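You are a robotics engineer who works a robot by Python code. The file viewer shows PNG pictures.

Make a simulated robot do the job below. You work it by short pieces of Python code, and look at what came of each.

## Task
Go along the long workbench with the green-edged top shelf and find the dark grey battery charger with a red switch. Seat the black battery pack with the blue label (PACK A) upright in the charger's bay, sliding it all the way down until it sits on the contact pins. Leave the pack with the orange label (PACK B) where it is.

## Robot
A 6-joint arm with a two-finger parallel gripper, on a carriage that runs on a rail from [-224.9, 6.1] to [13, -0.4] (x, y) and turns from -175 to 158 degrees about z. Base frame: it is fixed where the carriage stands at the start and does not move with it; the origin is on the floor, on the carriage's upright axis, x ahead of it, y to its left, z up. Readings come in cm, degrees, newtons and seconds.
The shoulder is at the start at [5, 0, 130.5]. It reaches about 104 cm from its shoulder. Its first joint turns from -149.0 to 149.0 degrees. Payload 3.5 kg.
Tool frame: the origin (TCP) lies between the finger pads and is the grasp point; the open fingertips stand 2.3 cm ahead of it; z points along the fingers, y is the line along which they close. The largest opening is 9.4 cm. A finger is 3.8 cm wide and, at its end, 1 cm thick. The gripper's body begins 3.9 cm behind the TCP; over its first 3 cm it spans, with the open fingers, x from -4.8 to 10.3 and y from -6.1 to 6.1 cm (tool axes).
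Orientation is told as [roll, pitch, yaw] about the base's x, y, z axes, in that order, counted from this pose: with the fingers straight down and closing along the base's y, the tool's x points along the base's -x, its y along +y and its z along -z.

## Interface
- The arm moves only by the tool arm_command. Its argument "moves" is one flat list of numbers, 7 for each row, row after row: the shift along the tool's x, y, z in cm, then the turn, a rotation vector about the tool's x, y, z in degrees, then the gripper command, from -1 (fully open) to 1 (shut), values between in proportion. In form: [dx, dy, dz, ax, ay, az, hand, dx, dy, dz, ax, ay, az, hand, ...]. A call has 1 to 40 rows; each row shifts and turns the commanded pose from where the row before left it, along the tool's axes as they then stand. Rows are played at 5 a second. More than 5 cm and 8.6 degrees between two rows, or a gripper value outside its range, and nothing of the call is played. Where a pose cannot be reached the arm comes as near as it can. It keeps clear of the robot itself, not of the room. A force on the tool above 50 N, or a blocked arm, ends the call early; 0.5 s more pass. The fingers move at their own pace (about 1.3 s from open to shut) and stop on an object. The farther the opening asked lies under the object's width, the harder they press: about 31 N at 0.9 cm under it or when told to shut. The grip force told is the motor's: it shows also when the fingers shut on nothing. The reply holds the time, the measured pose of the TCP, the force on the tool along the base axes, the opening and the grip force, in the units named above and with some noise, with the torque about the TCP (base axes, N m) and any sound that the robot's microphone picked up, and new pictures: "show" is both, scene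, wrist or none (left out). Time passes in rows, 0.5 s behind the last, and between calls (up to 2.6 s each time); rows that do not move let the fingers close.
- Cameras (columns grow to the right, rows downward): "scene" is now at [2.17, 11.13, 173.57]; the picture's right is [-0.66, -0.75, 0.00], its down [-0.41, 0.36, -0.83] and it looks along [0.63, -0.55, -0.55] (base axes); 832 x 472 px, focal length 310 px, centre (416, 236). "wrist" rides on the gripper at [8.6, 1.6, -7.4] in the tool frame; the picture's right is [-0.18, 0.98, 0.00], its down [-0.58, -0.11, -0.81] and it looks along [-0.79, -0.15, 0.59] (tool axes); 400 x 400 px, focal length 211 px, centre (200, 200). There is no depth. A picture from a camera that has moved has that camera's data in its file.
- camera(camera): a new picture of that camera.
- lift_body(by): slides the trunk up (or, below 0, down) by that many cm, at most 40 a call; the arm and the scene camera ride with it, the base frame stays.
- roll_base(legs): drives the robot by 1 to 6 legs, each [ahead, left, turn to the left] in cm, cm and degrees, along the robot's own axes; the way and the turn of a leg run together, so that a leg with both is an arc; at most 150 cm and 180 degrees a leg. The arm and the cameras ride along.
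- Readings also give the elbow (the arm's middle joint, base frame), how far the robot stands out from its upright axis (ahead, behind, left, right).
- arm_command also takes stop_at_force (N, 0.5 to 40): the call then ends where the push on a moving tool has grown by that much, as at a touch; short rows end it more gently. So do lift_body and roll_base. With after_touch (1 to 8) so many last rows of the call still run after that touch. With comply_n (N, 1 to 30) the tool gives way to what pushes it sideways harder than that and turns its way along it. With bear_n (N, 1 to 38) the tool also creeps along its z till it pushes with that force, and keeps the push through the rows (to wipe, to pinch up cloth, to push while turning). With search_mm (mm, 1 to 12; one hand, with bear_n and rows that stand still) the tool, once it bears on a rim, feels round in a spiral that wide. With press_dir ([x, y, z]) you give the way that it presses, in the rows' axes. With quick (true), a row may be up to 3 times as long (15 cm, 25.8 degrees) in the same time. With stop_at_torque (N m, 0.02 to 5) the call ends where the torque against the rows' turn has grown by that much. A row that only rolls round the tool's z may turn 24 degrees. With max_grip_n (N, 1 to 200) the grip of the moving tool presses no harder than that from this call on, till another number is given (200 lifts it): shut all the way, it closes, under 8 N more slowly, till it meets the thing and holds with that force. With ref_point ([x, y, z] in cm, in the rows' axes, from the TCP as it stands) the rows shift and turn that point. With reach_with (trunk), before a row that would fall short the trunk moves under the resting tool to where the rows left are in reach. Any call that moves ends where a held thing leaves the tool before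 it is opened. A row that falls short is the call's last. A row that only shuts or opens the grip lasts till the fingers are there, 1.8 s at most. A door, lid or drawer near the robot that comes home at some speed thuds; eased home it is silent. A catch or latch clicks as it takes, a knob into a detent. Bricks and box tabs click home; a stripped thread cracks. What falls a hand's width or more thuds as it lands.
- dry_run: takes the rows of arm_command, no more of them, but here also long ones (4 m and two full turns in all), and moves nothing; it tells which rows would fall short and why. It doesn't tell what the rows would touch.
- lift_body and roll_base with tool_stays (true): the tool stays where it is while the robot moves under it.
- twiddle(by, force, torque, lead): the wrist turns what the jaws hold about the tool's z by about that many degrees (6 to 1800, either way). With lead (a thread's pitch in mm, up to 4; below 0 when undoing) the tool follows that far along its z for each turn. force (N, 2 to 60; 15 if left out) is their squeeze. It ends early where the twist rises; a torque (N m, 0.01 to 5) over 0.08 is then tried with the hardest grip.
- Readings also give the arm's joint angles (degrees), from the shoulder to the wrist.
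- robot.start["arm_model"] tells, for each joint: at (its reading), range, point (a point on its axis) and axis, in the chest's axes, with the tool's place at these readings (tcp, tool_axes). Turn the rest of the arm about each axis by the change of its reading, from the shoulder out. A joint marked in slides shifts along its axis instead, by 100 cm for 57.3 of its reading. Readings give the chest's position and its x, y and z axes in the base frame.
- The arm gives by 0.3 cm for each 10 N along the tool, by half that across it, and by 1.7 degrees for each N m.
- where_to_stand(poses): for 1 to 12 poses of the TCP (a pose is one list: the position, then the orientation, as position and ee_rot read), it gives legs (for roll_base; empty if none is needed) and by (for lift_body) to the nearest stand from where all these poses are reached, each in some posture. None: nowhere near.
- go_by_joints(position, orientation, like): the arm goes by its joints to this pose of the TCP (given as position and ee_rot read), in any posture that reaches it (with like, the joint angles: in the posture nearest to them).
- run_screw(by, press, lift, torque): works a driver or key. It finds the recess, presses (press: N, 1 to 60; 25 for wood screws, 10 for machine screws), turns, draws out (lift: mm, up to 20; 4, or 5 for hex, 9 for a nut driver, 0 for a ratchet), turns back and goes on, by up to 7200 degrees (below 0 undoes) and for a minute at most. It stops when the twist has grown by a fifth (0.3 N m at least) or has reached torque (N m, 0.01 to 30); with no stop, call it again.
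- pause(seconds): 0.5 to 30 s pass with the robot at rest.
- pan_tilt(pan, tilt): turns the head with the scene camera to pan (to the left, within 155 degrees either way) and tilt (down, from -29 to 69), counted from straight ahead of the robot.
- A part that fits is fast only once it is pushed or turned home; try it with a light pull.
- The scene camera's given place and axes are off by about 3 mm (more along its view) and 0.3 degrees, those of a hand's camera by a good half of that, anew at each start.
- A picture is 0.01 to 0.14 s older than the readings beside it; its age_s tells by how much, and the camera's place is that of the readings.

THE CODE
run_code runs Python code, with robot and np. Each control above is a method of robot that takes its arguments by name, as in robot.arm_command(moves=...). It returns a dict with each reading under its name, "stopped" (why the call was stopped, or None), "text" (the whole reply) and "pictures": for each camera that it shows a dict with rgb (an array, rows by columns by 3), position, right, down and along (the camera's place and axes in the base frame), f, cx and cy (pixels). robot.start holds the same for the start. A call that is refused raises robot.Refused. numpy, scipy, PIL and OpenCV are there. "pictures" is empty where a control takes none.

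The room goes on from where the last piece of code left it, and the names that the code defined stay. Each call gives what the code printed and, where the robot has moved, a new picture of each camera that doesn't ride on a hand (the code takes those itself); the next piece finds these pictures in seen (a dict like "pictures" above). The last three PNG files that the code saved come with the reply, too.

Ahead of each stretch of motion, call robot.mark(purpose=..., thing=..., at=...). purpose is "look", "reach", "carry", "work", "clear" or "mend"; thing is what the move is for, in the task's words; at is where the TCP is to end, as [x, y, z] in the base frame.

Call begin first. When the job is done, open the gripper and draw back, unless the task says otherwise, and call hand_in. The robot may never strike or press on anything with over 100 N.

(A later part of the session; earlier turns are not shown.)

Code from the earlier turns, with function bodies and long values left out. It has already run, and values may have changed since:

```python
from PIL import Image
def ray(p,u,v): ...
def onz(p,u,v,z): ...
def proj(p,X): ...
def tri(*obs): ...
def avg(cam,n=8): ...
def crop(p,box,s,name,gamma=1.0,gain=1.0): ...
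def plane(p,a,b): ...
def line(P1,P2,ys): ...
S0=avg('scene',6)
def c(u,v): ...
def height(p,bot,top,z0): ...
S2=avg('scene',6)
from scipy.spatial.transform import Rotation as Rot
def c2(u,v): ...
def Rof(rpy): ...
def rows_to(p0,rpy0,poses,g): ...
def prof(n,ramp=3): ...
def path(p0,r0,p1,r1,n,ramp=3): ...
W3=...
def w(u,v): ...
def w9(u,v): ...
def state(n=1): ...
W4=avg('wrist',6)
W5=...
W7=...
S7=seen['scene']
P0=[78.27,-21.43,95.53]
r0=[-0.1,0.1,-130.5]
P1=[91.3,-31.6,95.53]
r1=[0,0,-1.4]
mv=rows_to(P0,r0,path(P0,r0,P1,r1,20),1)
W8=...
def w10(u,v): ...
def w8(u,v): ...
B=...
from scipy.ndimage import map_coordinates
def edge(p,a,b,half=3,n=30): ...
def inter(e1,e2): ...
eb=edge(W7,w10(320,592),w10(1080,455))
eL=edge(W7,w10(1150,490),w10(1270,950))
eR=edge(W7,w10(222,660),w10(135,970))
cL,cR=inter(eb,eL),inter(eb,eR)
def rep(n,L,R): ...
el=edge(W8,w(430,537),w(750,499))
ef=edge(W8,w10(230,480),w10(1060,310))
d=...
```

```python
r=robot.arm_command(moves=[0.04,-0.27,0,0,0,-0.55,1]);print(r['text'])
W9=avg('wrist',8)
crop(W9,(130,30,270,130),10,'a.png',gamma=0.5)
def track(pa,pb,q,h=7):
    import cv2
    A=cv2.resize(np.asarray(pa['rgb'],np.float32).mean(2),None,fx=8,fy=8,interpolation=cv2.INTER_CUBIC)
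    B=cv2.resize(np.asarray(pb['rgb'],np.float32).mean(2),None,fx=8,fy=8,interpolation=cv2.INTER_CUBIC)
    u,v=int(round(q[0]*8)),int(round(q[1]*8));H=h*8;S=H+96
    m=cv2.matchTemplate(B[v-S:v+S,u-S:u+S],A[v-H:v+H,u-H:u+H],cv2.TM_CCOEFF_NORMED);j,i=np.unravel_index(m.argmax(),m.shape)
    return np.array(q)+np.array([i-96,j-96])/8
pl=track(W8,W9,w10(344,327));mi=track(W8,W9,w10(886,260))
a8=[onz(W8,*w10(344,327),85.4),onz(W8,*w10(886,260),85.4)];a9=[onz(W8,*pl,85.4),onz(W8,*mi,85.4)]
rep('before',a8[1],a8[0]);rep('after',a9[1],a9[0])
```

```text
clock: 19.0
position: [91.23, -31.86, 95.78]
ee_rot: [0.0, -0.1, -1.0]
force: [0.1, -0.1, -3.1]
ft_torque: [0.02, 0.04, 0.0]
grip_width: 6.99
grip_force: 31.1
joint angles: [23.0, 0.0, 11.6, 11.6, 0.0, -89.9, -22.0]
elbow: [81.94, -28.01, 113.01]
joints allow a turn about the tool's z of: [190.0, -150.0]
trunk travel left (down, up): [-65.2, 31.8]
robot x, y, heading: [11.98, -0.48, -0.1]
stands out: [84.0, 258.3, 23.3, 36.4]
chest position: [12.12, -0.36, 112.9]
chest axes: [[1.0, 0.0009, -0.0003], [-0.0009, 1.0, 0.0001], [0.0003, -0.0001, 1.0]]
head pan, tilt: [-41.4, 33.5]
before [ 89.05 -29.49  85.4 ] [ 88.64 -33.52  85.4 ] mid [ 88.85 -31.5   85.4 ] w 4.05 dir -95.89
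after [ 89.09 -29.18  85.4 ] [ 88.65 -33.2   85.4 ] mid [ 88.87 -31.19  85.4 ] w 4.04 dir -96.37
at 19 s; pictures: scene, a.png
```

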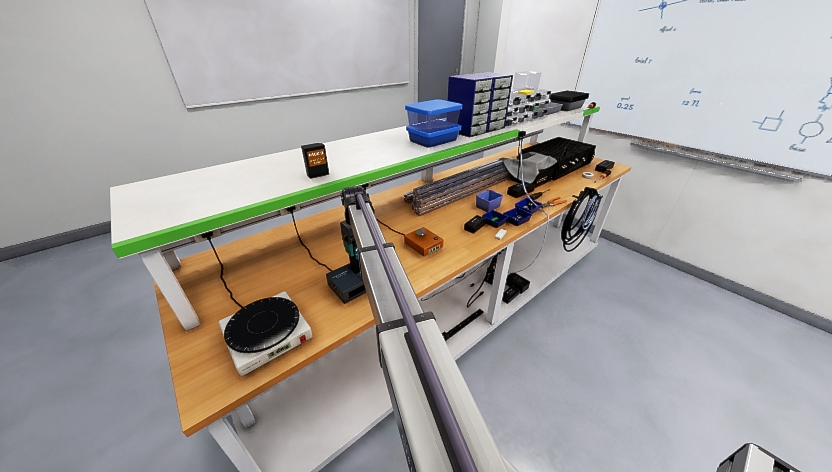

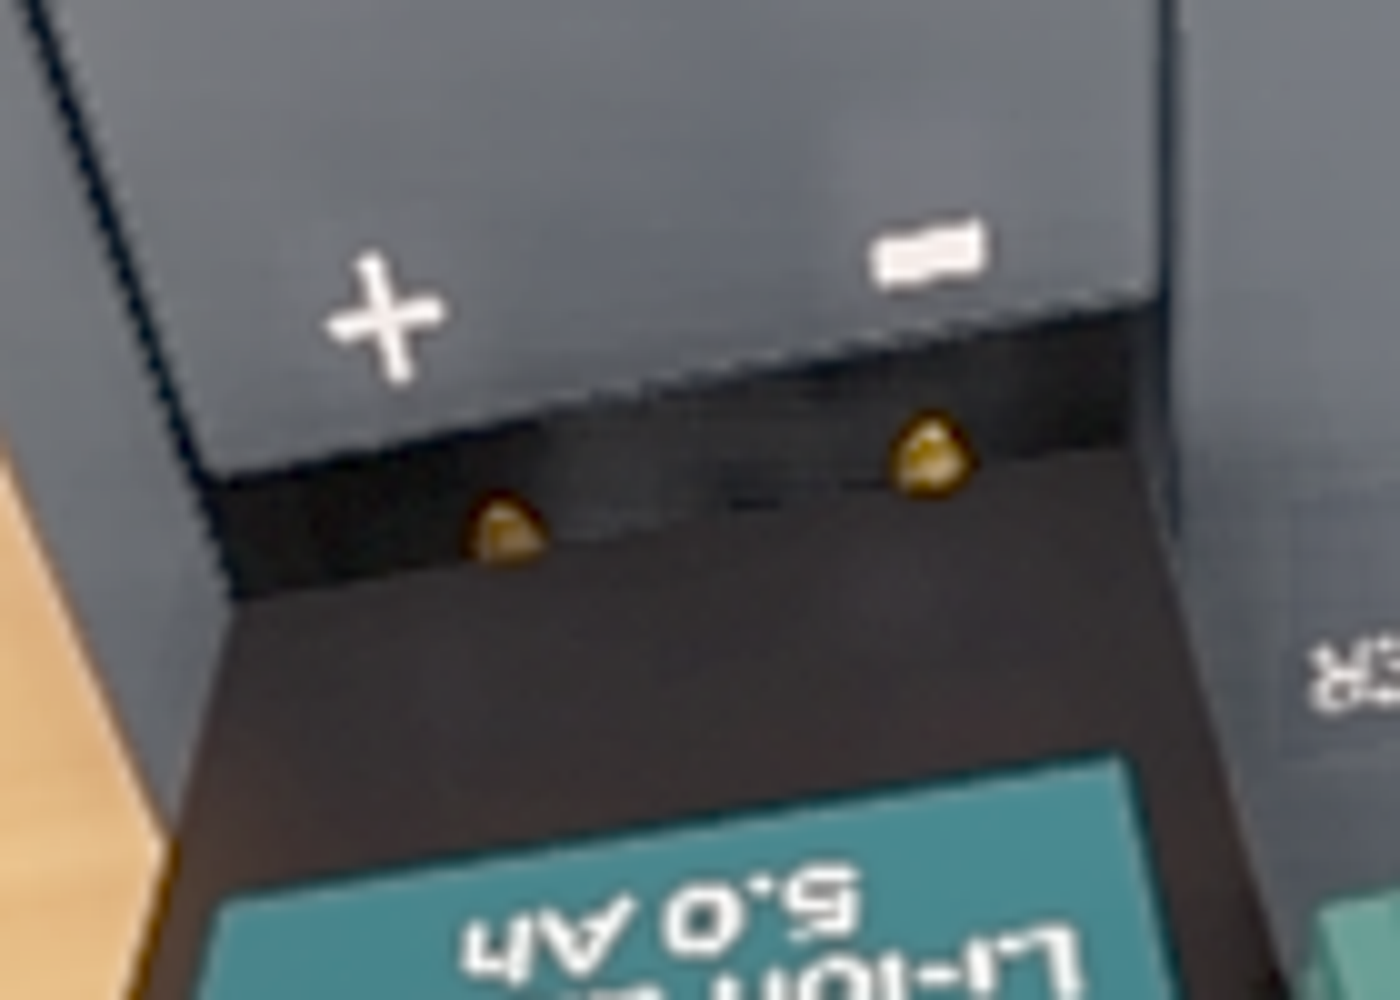

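```python
robot.mark(purpose='carry',thing='black battery pack with the blue label (PACK A)',at=[91.2,-31.8,90.6])
r=robot.lift_body(by=-5.8,stop_at_force=8);print(r['text']);G10=r
W10=avg('wrist',8)
crop(W10,(0,0,400,260),3,'a.png',gamma=0.6)
```

```text
clock: 23.1
position: [91.15, -31.79, 89.76]
ee_rot: [0.1, -0.2, -0.9]
force: [-0.3, 0.1, 0.7]
ft_torque: [0.06, 0.01, 0.01]
grip_width: 6.98
grip_force: 30.7
joint angles: [23.0, 0.0, 11.6, 11.6, 0.0, -89.9, -22.0]
elbow: [82.02, -27.9, 106.87]
trunk travel left (down, up): [-59.4, 37.6]
robot x, y, heading: [11.98, -0.48, -0.2]
stands out: [84.0, 258.3, 23.3, 36.4]
chest position: [11.97, -0.38, 106.87]
chest axes: [[1.0, 0.0009, 0.0001], [-0.0009, 1.0, 0.0], [-0.0001, 0.0, 1.0]]
head pan, tilt: [-41.4, 33.5]
at 23 s; pictures: scene, a.png
```

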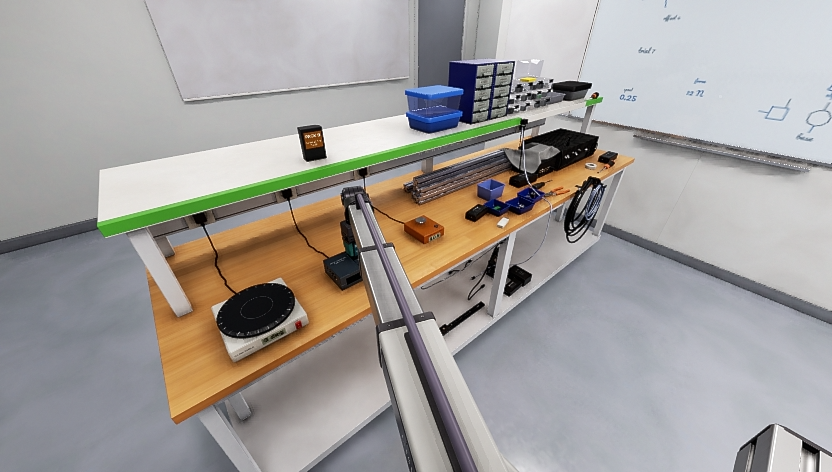

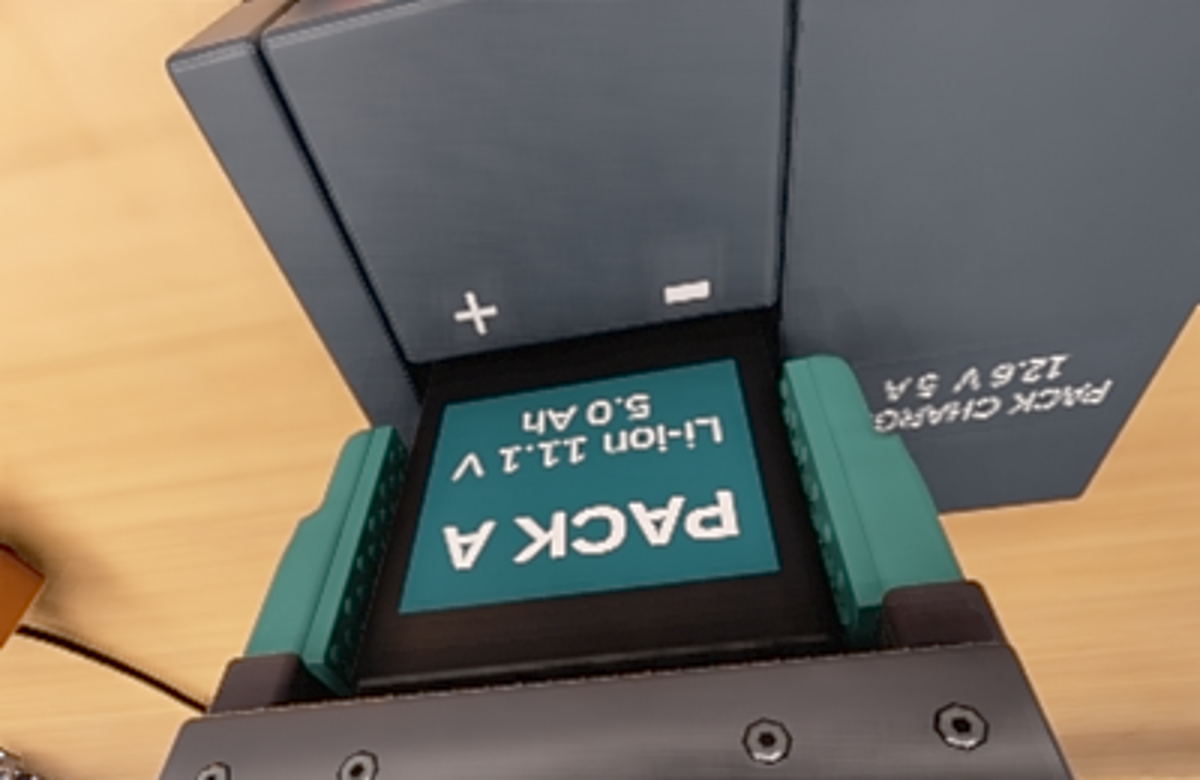

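```python
import cv2
def labcorners(p,approx):
    TL,TR,BR,BL=[np.array(w(*q)) for q in approx]
    def e(a,b): return edge(p,a+(b-a)*.1,a+(b-a)*.9,half=2)
    E=[e(TL,TR),e(TR,BR),e(BR,BL),e(BL,TL)]
    return np.array([inter(E[3],E[0]),inter(E[0],E[1]),inter(E[1],E[2]),inter(E[2],E[3])])
def pnp(p,cs,Wd=5.62,Ht=4.95):
    obj=np.array([[-Wd/2,Ht/2,0],[Wd/2,Ht/2,0],[Wd/2,-Ht/2,0],[-Wd/2,-Ht/2,0]])
    K=np.array([[p['f'],0,p['cx']],[0,p['f'],p['cy']],[0,0,1.]])
    ok,rv,tv=cv2.solvePnP(obj,cs.astype(float),K,None,flags=cv2.SOLVEPNP_ITERATIVE)
    Rc=np.array([p['right'],p['down'],p['along']]).T;R=Rc@cv2.Rodrigues(rv)[0];t=p['position']+Rc@tv.ravel()
    err=np.abs(cv2.projectPoints(obj,rv,tv,K,None)[0].reshape(4,2)-cs).max()
    return t,R[:,0],R[:,1],round(float(err),2)
np.set_printoptions(precision=3)
c5=labcorners(W5,[(418,537),(768,495),(729,317),(457,357)])
c9=labcorners(W9,[(415,539),(765,497),(727,318),(455,360)])
c10=labcorners(W10,[(399,613),(779,570),(735,359),(445,405)])
for n,p,cs in (('on bench',W5,c5),('hover',W9,c9),('now',W10,c10)): print(n,pnp(p,cs))
print('plus',tri((W8,*w10(344,327)),(W10,*w(476,312))),'minus',tri((W8,*w10(886,260)),(W10,*w(687,292))))
print(onz(W10,*w(476,312),85.4),onz(W10,*w(687,292),85.4))
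print(G10['stopped'])
S10=avg('scene',6)
crop(S10,(315,225,385,300),14,'a.png',gamma=0.55)
crop(W10,(110,80,290,240),7,'b.png',gamma=0.45)
```

```text
on bench (array([ 79.29 , -20.097,  86.412]), array([ 0.749, -0.663, -0.002]), array([-0.003, -0.006,  1.   ]), 0.26)
hover (array([ 89.608, -31.507,  93.474]), array([0.027, 1.   , 0.004]), array([ 0.003, -0.004,  1.   ]), 0.23)
now (array([ 89.693, -31.668,  88.968]), array([0.015, 1.   , 0.   ]), array([ 0.007, -0.   ,  1.   ]), 0.26)
plus (array([ 88.89, -33.75,  84.59]), [0.05, 0.05]) minus (array([ 89.43, -29.51,  84.39]), [0.02, 0.02])
[ 88.462 -33.536  85.4  ] [ 88.876 -29.563  85.4  ]
None
at 23 s; pictures: a.png, b.png
```

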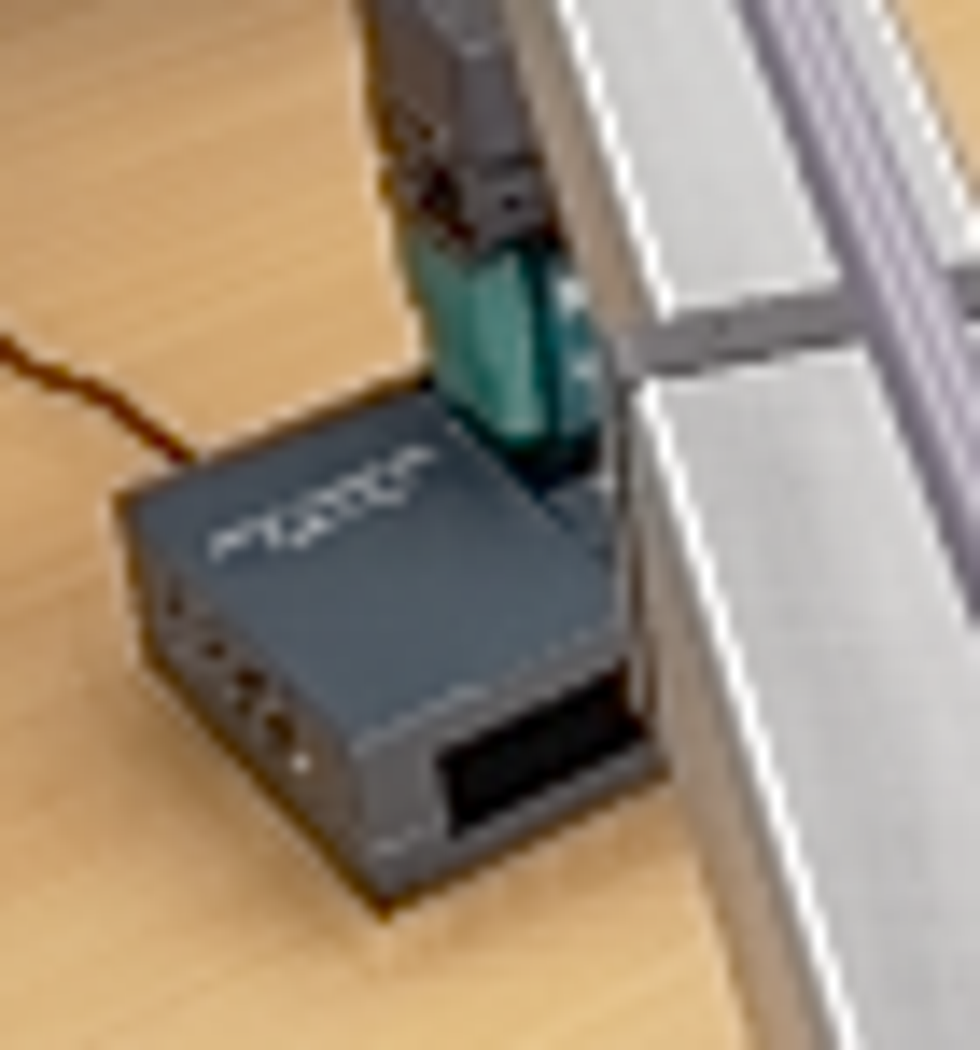

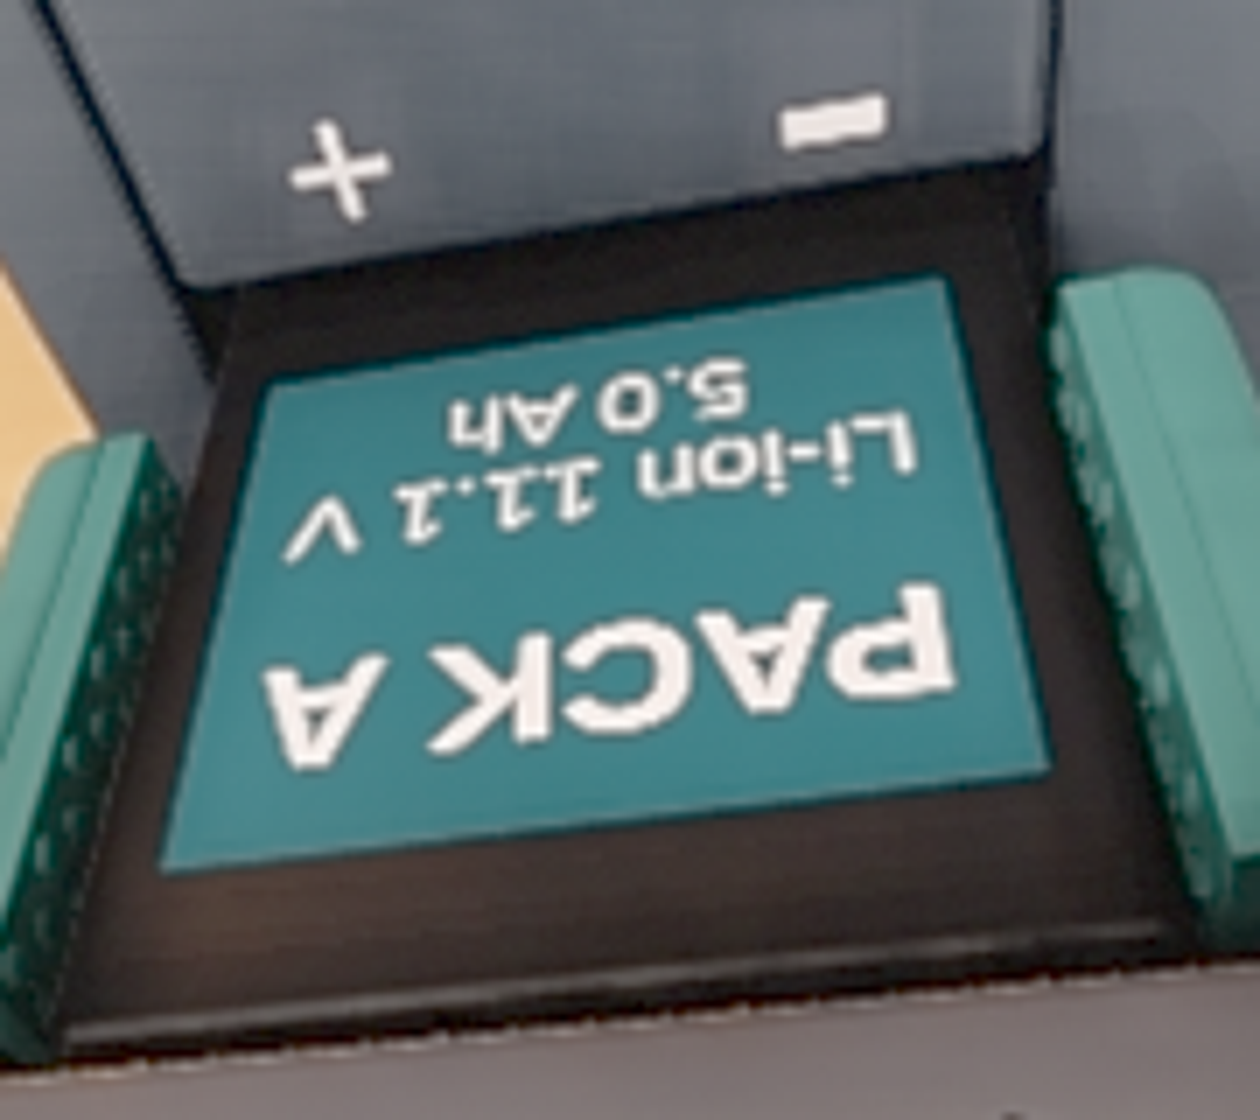

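```python
robot.mark(purpose='work',thing='black battery pack with the blue label (PACK A)',at=[91.2,-31.8,88.5])
r=robot.lift_body(by=-1.3,stop_at_force=10);print(r['text'],r['stopped']);G11=r
W11=avg('wrist',8)
crop(W11,(0,0,400,260),3,'a.png',gamma=0.6)
```

```text
clock: 24.0
position: [91.27, -31.8, 89.59]
ee_rot: [0.0, -0.2, -1.0]
force: [0.2, -0.3, -1.4]
ft_torque: [0.0, -0.05, -0.02]
grip_width: 6.98
grip_force: 30.5
joint angles: [23.0, 0.0, 11.6, 11.6, 0.0, -89.8, -22.0]
elbow: [82.0, -27.78, 106.84]
trunk travel left (down, up): [-59.4, 37.6]
robot x, y, heading: [11.98, -0.48, -0.1]
stands out: [84.0, 258.3, 23.3, 36.4]
chest position: [12.09, -0.3, 106.81]
chest axes: [[1.0, 0.0009, 0.0001], [-0.0009, 1.0, -0.0001], [-0.0001, 0.0001, 1.0]]
head pan, tilt: [-41.4, 33.5]
stopped: the force on the tool changed by as much as was asked; the commanded pose is now the measured one the force on the tool changed by as much as was asked; the commanded pose is now the measured one
at 24 s; pictures: scene, a.png
```

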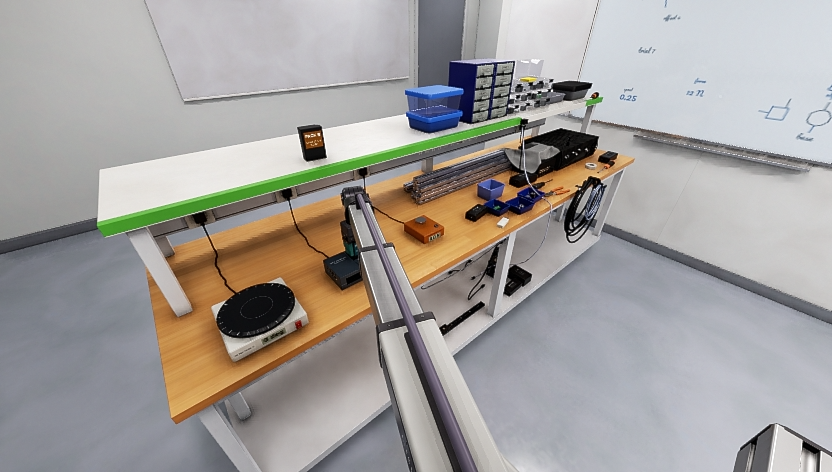

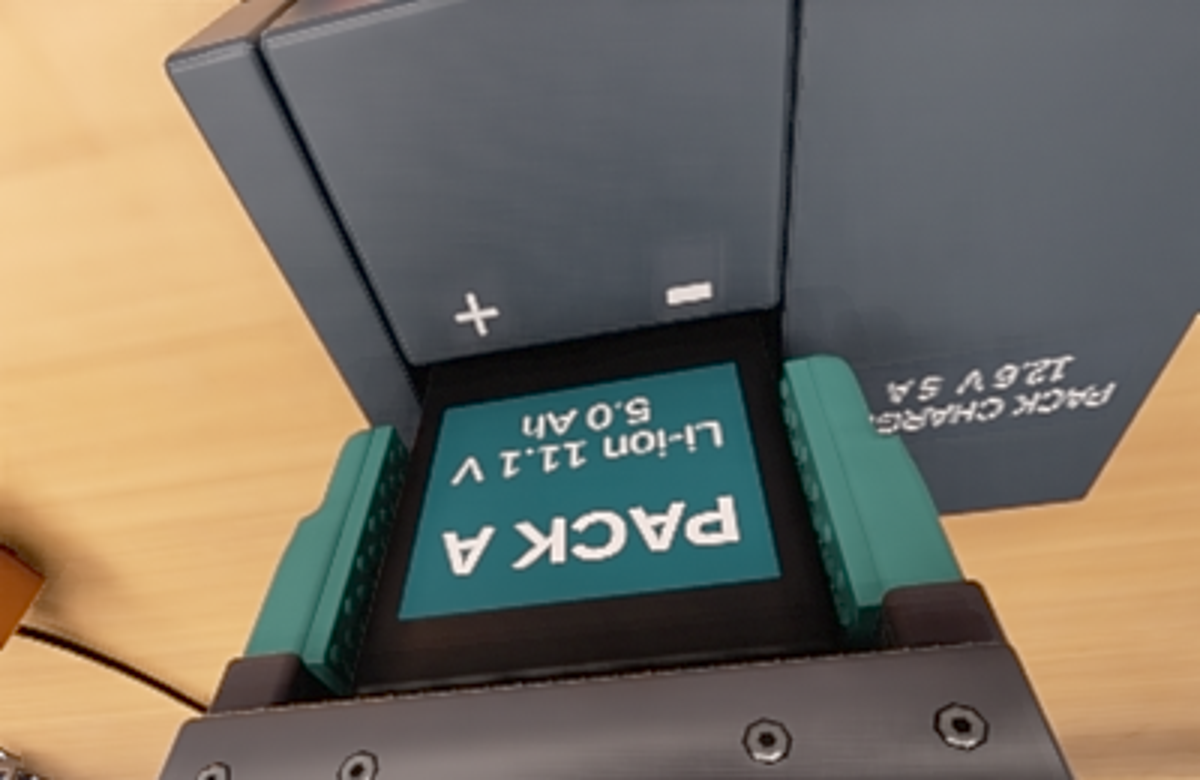

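```python
c11=labcorners(W11,[(398,619),(781,577),(737,362),(444,409)])
print(pnp(W11,c11))
a=crop(W3,(365,35,391,61),24,'t1.png',gamma=0.5)
b=crop(W3,(348,0,374,26),24,'t2.png',gamma=0.5)
c_=crop(W9,(210,62,236,88),24,'t3.png',gamma=0.5)
d=crop(W9,(167,70,193,96),24,'t4.png',gamma=0.5)
from PIL import ImageDraw
M=Image.new('RGB',(1248,1248))
def ring(im,p,box,cen,z,rad,col):
    dr=ImageDraw.Draw(im);P=[tuple((proj(p,[cen[0]+rad*np.cos(t),cen[1]+rad*np.sin(t),z])-box[:2])*24) for t in np.linspace(0,2*np.pi,40)];dr.line(P,fill=col,width=1)
for im,p,box,cen in ((a,W3,(365,35),(91.66,-33.64)),(b,W3,(348,0),(91.75,-29.6)),(c_,W9,(210,62),(91.75,-29.65)),(d,W9,(167,70),(91.66,-33.7))):
    ring(im,p,np.array(box),cen,82.5,0.25,(255,0,0));ring(im,p,np.array(box),cen,82.0,0.25,(0,255,255))
for i,im in enumerate((a,b,c_,d)): M.paste(im,((i%2)*624,(i//2)*624))
import os
for i in range(1,5): os.remove(f't{i}.png')
M.save('a.png')
```

```text
(array([ 89.758, -31.65 ,  89.052]), array([ 0.013,  1.   , -0.001]), array([0.008, 0.001, 1.   ]), 0.24)
at 24 s; pictures: a.png
```

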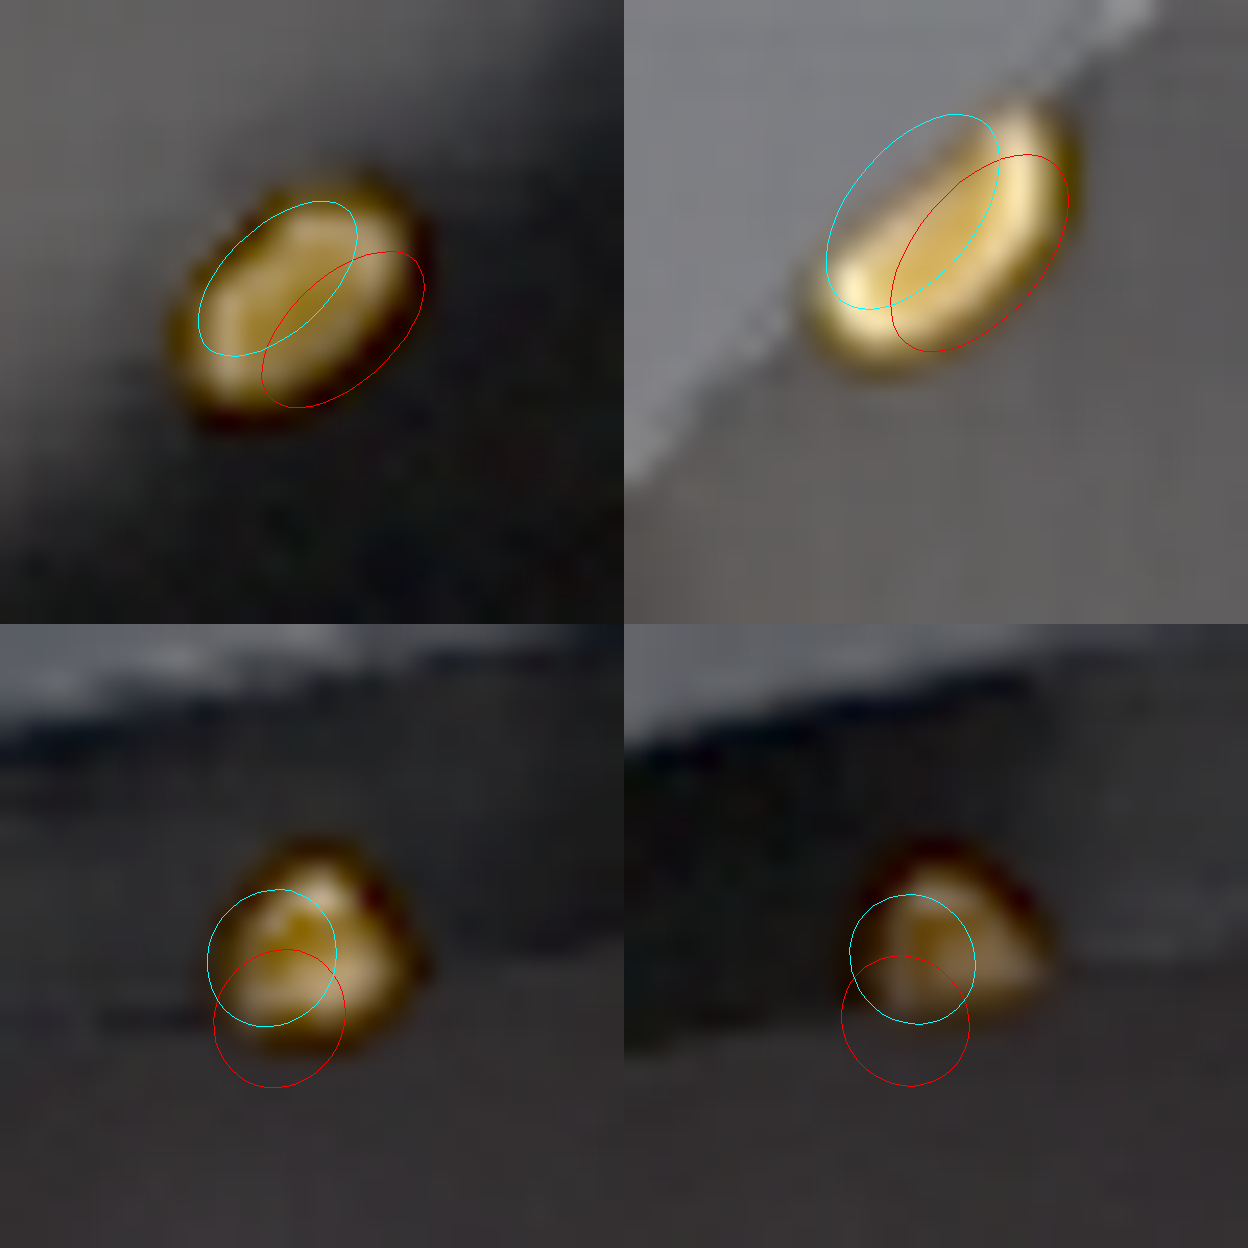

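```python
from scipy.optimize import least_squares
def blob(p,q,h=9,kind='white'):
    u,v=int(q[0]),int(q[1]);u0,v0=max(u-h,0),max(v-h,0);A=np.asarray(p['rgb'],float)[v0:v+h+1,u0:u+h+1]
    g=A.mean(2) if kind=='white' else A[...,0]-A[...,2]
    bg=np.median(g);m=np.clip((g-bg)/(g.max()-bg)-0.25,0,0.4);Y,X=np.mgrid[:g.shape[0],:g.shape[1]]
    return np.array([u0+(m*X).sum()/m.sum()+.5,v0+(m*Y).sum()/m.sum()+.5])
V={'3':W3,'4':W4,'5':W5,'8':W8,'9':W9,'10':W10,'11':W11}
O=[]
for k,q in {'3':w8(675,727),'4':w(1159,237),'8':w10(344,327),'9':w10(385,318),'10':w(476,312),'11':w(477,314)}.items(): O.append((k,'plus',blob(V[k],q,11),.25))
for k,q in {'3':w8(551,440),'4':w(1123,119),'8':w10(886,260),'9':w10(928,253),'10':w(687,292),'11':w(689,293)}.items(): O.append((k,'minus',blob(V[k],q,11),.25))
O+=[('3','pinR',blob(W3,w8(860,380),8,'g'),.4),('3','pinL',blob(W3,w8(730,80),8,'g')+[-.5,-.5],1.),('8','pinL',blob(W8,w10(898,455),7,'g'),.6),('9','pinL',blob(W9,w10(932,455),7,'g'),.6),('8','pinR',blob(W8,w10(475,535),7,'g')+[0,.5],.8),('9','pinR',blob(W9,w10(505,530),7,'g')+[0,.5],.8)]
for k,q in {'3':w8(545,243),'4':w(1130,39),'8':w10(1120,297),'9':w10(1160,297),'10':(110+1048/7,80+155/7)}.items(): O.append((k,'bayL',np.array(q),.8))
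for k,q in {'3':w8(818,760),'8':w10(172,492),'9':w10(212,484),'10':(110+187/7,80+297/7)}.items(): O.append((k,'bayR',np.array(q),.8))
for nm,dd in {'seam':{'3':(831,257),'4':(916,220),'5':(1040,416)},'FR':{'4':(1038,394),'5':(1169,589),'10':(165,62),'11':(163,62)},'FL':{'3':(634,33),'5':(808,108)}}.items():
    for k,q in dd.items(): O.append((k,nm,np.array(w(*q)),.8))
L0={'3':labcorners(W3,[(402,310),(616,273),(614,188),(433,222)]),'4':labcorners(W4,[(479,271),(710,230),(692,148),(498,184)]),'5':c5}
L1={'10':c10,'11':c11}
names=sorted({o[1] for o in O});keys=list(V)
X0={n:onz(V[[o for o in O if o[1]==n][0][0]],*[o for o in O if o[1]==n][0][2],82.3 if 'pin' in n else 85.4) for n in names}
def unpack(x):
    i=0;pts={n:x[3*j:3*j+3] for j,n in enumerate(names)};i=3*len(names)
    cams={k:x[i+6*j:i+6*j+6] for j,k in enumerate(keys)};i+=6*len(keys)
    return pts,cams,x[i:i+6],x[i+6:i+10],x[i+10:i+14],x[i+14:i+16]
def cam(k,d,m):
    p=V[k];Rc=np.array([p['right'],p['down'],p['along']]).T
    R=Rot.from_rotvec(np.radians(d[3:])).as_matrix()@Rc@Rot.from_rotvec(np.radians(m[3:])).as_matrix()
    return dict(position=p['position']+d[:3]+Rc@m[:3],right=R[:,0],down=R[:,1],along=R[:,2],f=p['f'],cx=200,cy=200)
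def lab(l,s):
    e=np.array([np.cos(l[3]),np.sin(l[3]),0]);z=np.array([0,0,1.])
    return [l[:3]+a*e*s[0]/2+b*z*s[1]/2 for a,b in((-1,1),(1,1),(1,-1),(-1,-1))]
def res(x):
    pts,cams,m,l0,l1,s=unpack(x);C={k:cam(k,cams[k],m) for k in keys};R=[]
    for k,n,q,sg in O: R+=list((proj(C[k],pts[n])-q)/sg)
    for LL,l in((L0,l0),(L1,l1)):
        for k,cs in LL.items():
            for X,q in zip(lab(l,s),cs): R+=list((proj(C[k],X)-q)/.3)
    for k in keys: R+=list(cams[k][:3]/.1)+list(cams[k][3:]/.1)
    R+=list(m[:3]/.15)+list(m[3:]/.2)
    R+=[(C['4']['position'][2]-C['5']['position'][2]-8.8)/.03,(C['9']['position'][2]-C['10']['position'][2]-5.8)/.04,(C['3']['position'][2]-C['4']['position'][2])/.02,(C['8']['position'][2]-C['9']['position'][2])/.02,(C['4']['position'][2]-C['8']['position'][2]-1.8)/.06]
    R+=[(pts['plus'][2]-pts['minus'][2])/.01,(pts['pinL'][2]-pts['pinR'][2])/.01]
    return np.array(R)
x0=np.r_[np.concatenate([X0[n] for n in names]),np.zeros(6*len(keys)+6),79.29,-20.1,86.41,np.radians(-41.3),89.7,-31.66,89,np.radians(89),5.62,4.95]
sol=least_squares(res,x0);pts,cams,m,l0,l1,s=unpack(sol.x)
print('rms',np.sqrt(np.mean(sol.fun**2)));[print(n,pts[n]) for n in names];print(l0,l1,s,m)
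C={k:cam(k,cams[k],m) for k in keys}
bz=[]
for q in (w(461,270),w(734,221)):
    o,d=ray(C['5'],*q);nrm=np.array([-np.sin(l0[3]),np.cos(l0[3]),0]);bz.append((o+d*((l0[:3]-o)@nrm)/(d@nrm))[2])
print('pack base on bench',bz,'now',np.mean(bz)+l1[2]-l0[2])
```

```text
rms 0.4005901455944877
FL [ 84.487 -19.959  84.827]
FR [ 84.088 -36.621  85.292]
bayL [ 89.566 -27.842  85.418]
bayR [ 89.374 -35.225  85.425]
minus [ 88.908 -29.5    85.475]
pinL [ 91.667 -29.61   82.362]
pinR [ 91.59  -33.599  82.362]
plus [ 88.516 -33.486  85.475]
seam [ 84.341 -27.877  85.126]
[ 79.247 -20.083  86.391  -0.725] [ 89.782 -31.636  88.996   1.556] [5.644 5.027] [-0.02   0.015  0.019  0.071  0.03   0.02 ]
pack base on bench [np.float64(79.9847623814441), np.float64(79.91864845809738)] now 82.5572129101537
at 24 s; pictures: none, as the robot has not moved
```

```python
robot.mark(purpose='clear',thing='black battery pack with the blue label (PACK A)',at=[70,-36,98.6])
r=robot.arm_command(moves=[0,0,0,0,0,0,-1]);print(r['grip_width'],r['force'],r['position'])
W12=avg('wrist',4)
if r['grip_width']>9:
    r=robot.lift_body(by=9);print(r['position'],r['force'],r['stopped'])
    W13=avg('wrist',4)
    crop(W13,(0,0,400,260),3,'a.png',gamma=0.6)
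    P0=r['position'];r0=r['ee_rot']
    mv=rows_to(P0,r0,path(P0,r0,[70,-36,P0[2]],r0,8,2),-1)
    r=robot.arm_command(moves=mv);print(r['text'])
    W14=avg('wrist',4);S14=avg('scene',6)
    crop(W14,(0,0,400,260),3,'b.png',gamma=0.6)
    crop(S14,(285,130,445,330),6,'c.png',gamma=0.6)
```

```text
9.37 [-0.1, -0.2, -0.7] [91.26, -31.81, 89.62]
[91.17, -31.74, 98.77] [0.4, -0.1, 0.7] None
clock: 29.1
position: [70.1, -36.08, 98.67]
ee_rot: [0.1, -0.2, -0.9]
force: [0.4, -0.7, -0.8]
ft_torque: [0.0, 0.03, -0.02]
grip_width: 9.37
grip_force: 0.1
joint angles: [34.0, 0.0, 6.9, 6.9, 0.1, -89.8, -33.0]
elbow: [61.74, -30.48, 116.03]
joints allow a turn about the tool's z of: [200.0, -140.0]
trunk travel left (down, up): [-68.4, 28.6]
robot x, y, heading: [11.98, -0.48, -0.1]
stands out: [63.2, 258.3, 23.3, 41.9]
chest position: [12.04, -0.34, 115.94]
chest axes: [[1.0, 0.0009, 0.0], [-0.0009, 1.0, 0.0], [0.0, 0.0, 1.0]]
head pan, tilt: [-41.4, 33.5]
at 29 s; pictures: scene, a.png, b.png, c.png
```

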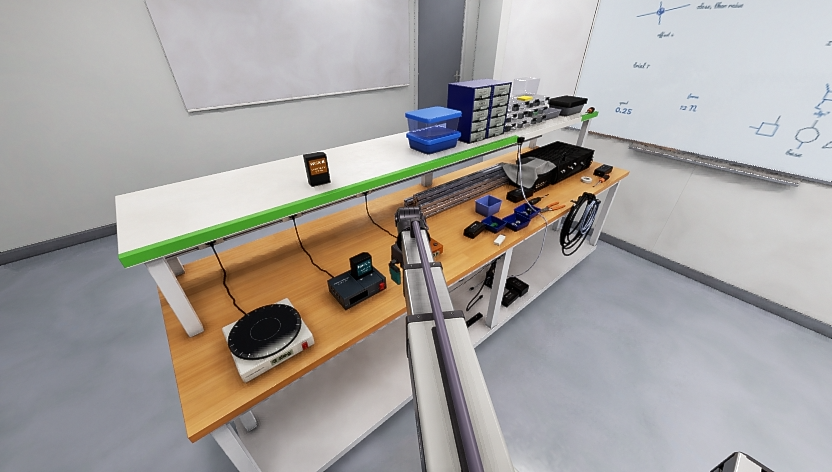

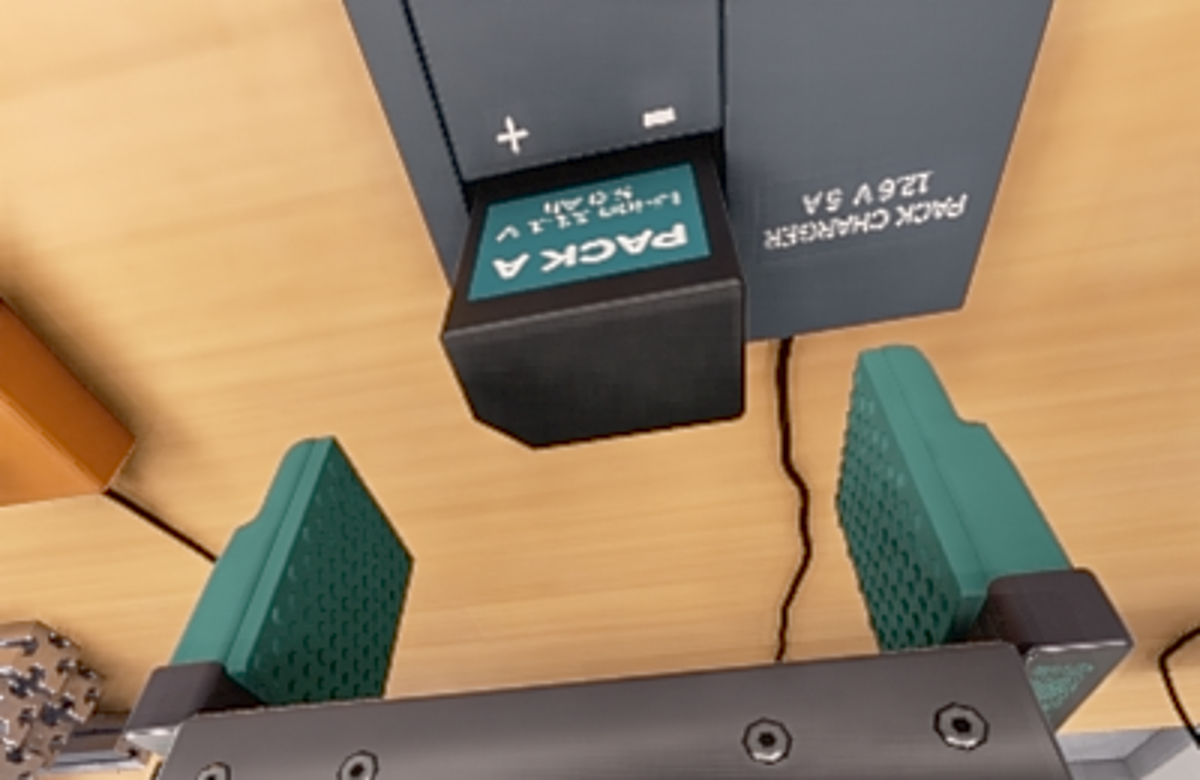

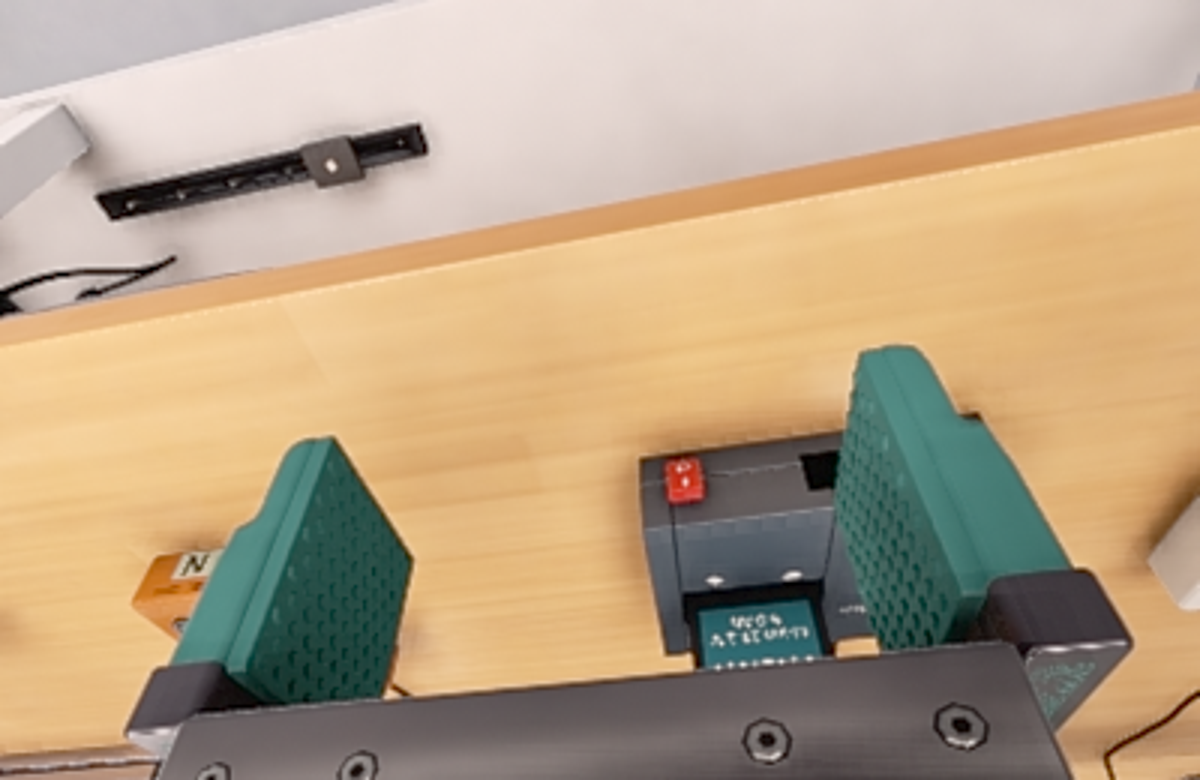

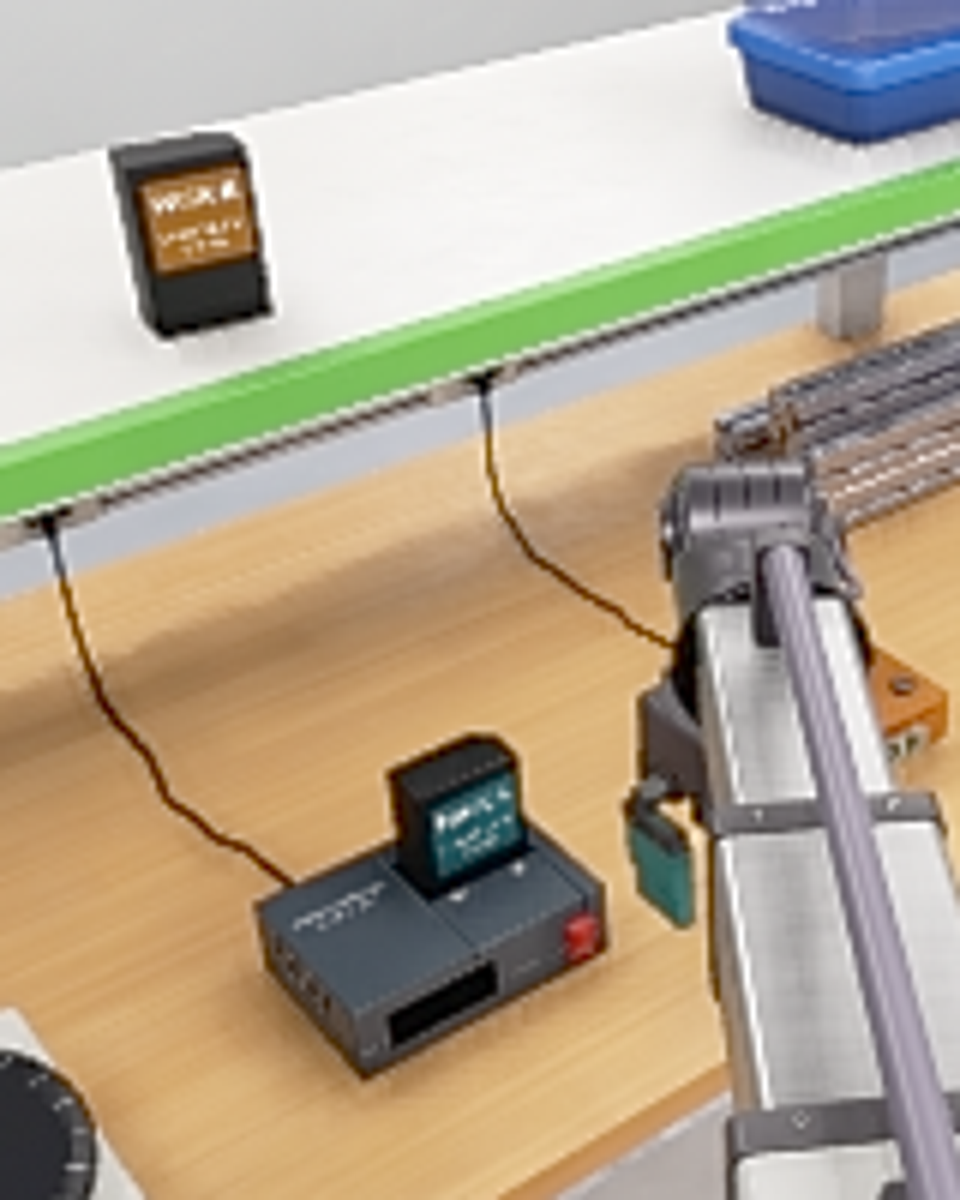

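```python
c13=labcorners(W13,[(468,301),(710,256),(691,163),(490,204)])
print(pnp(W13,c13))
```

```text
(array([ 89.711, -31.737,  89.098]), array([0.017, 1.   , 0.001]), array([ 0.005, -0.001,  1.   ]), 0.12)
at 29 s; pictures: none, as the robot has not moved
```

Request:
hand_in()

```text
Handed in.
```

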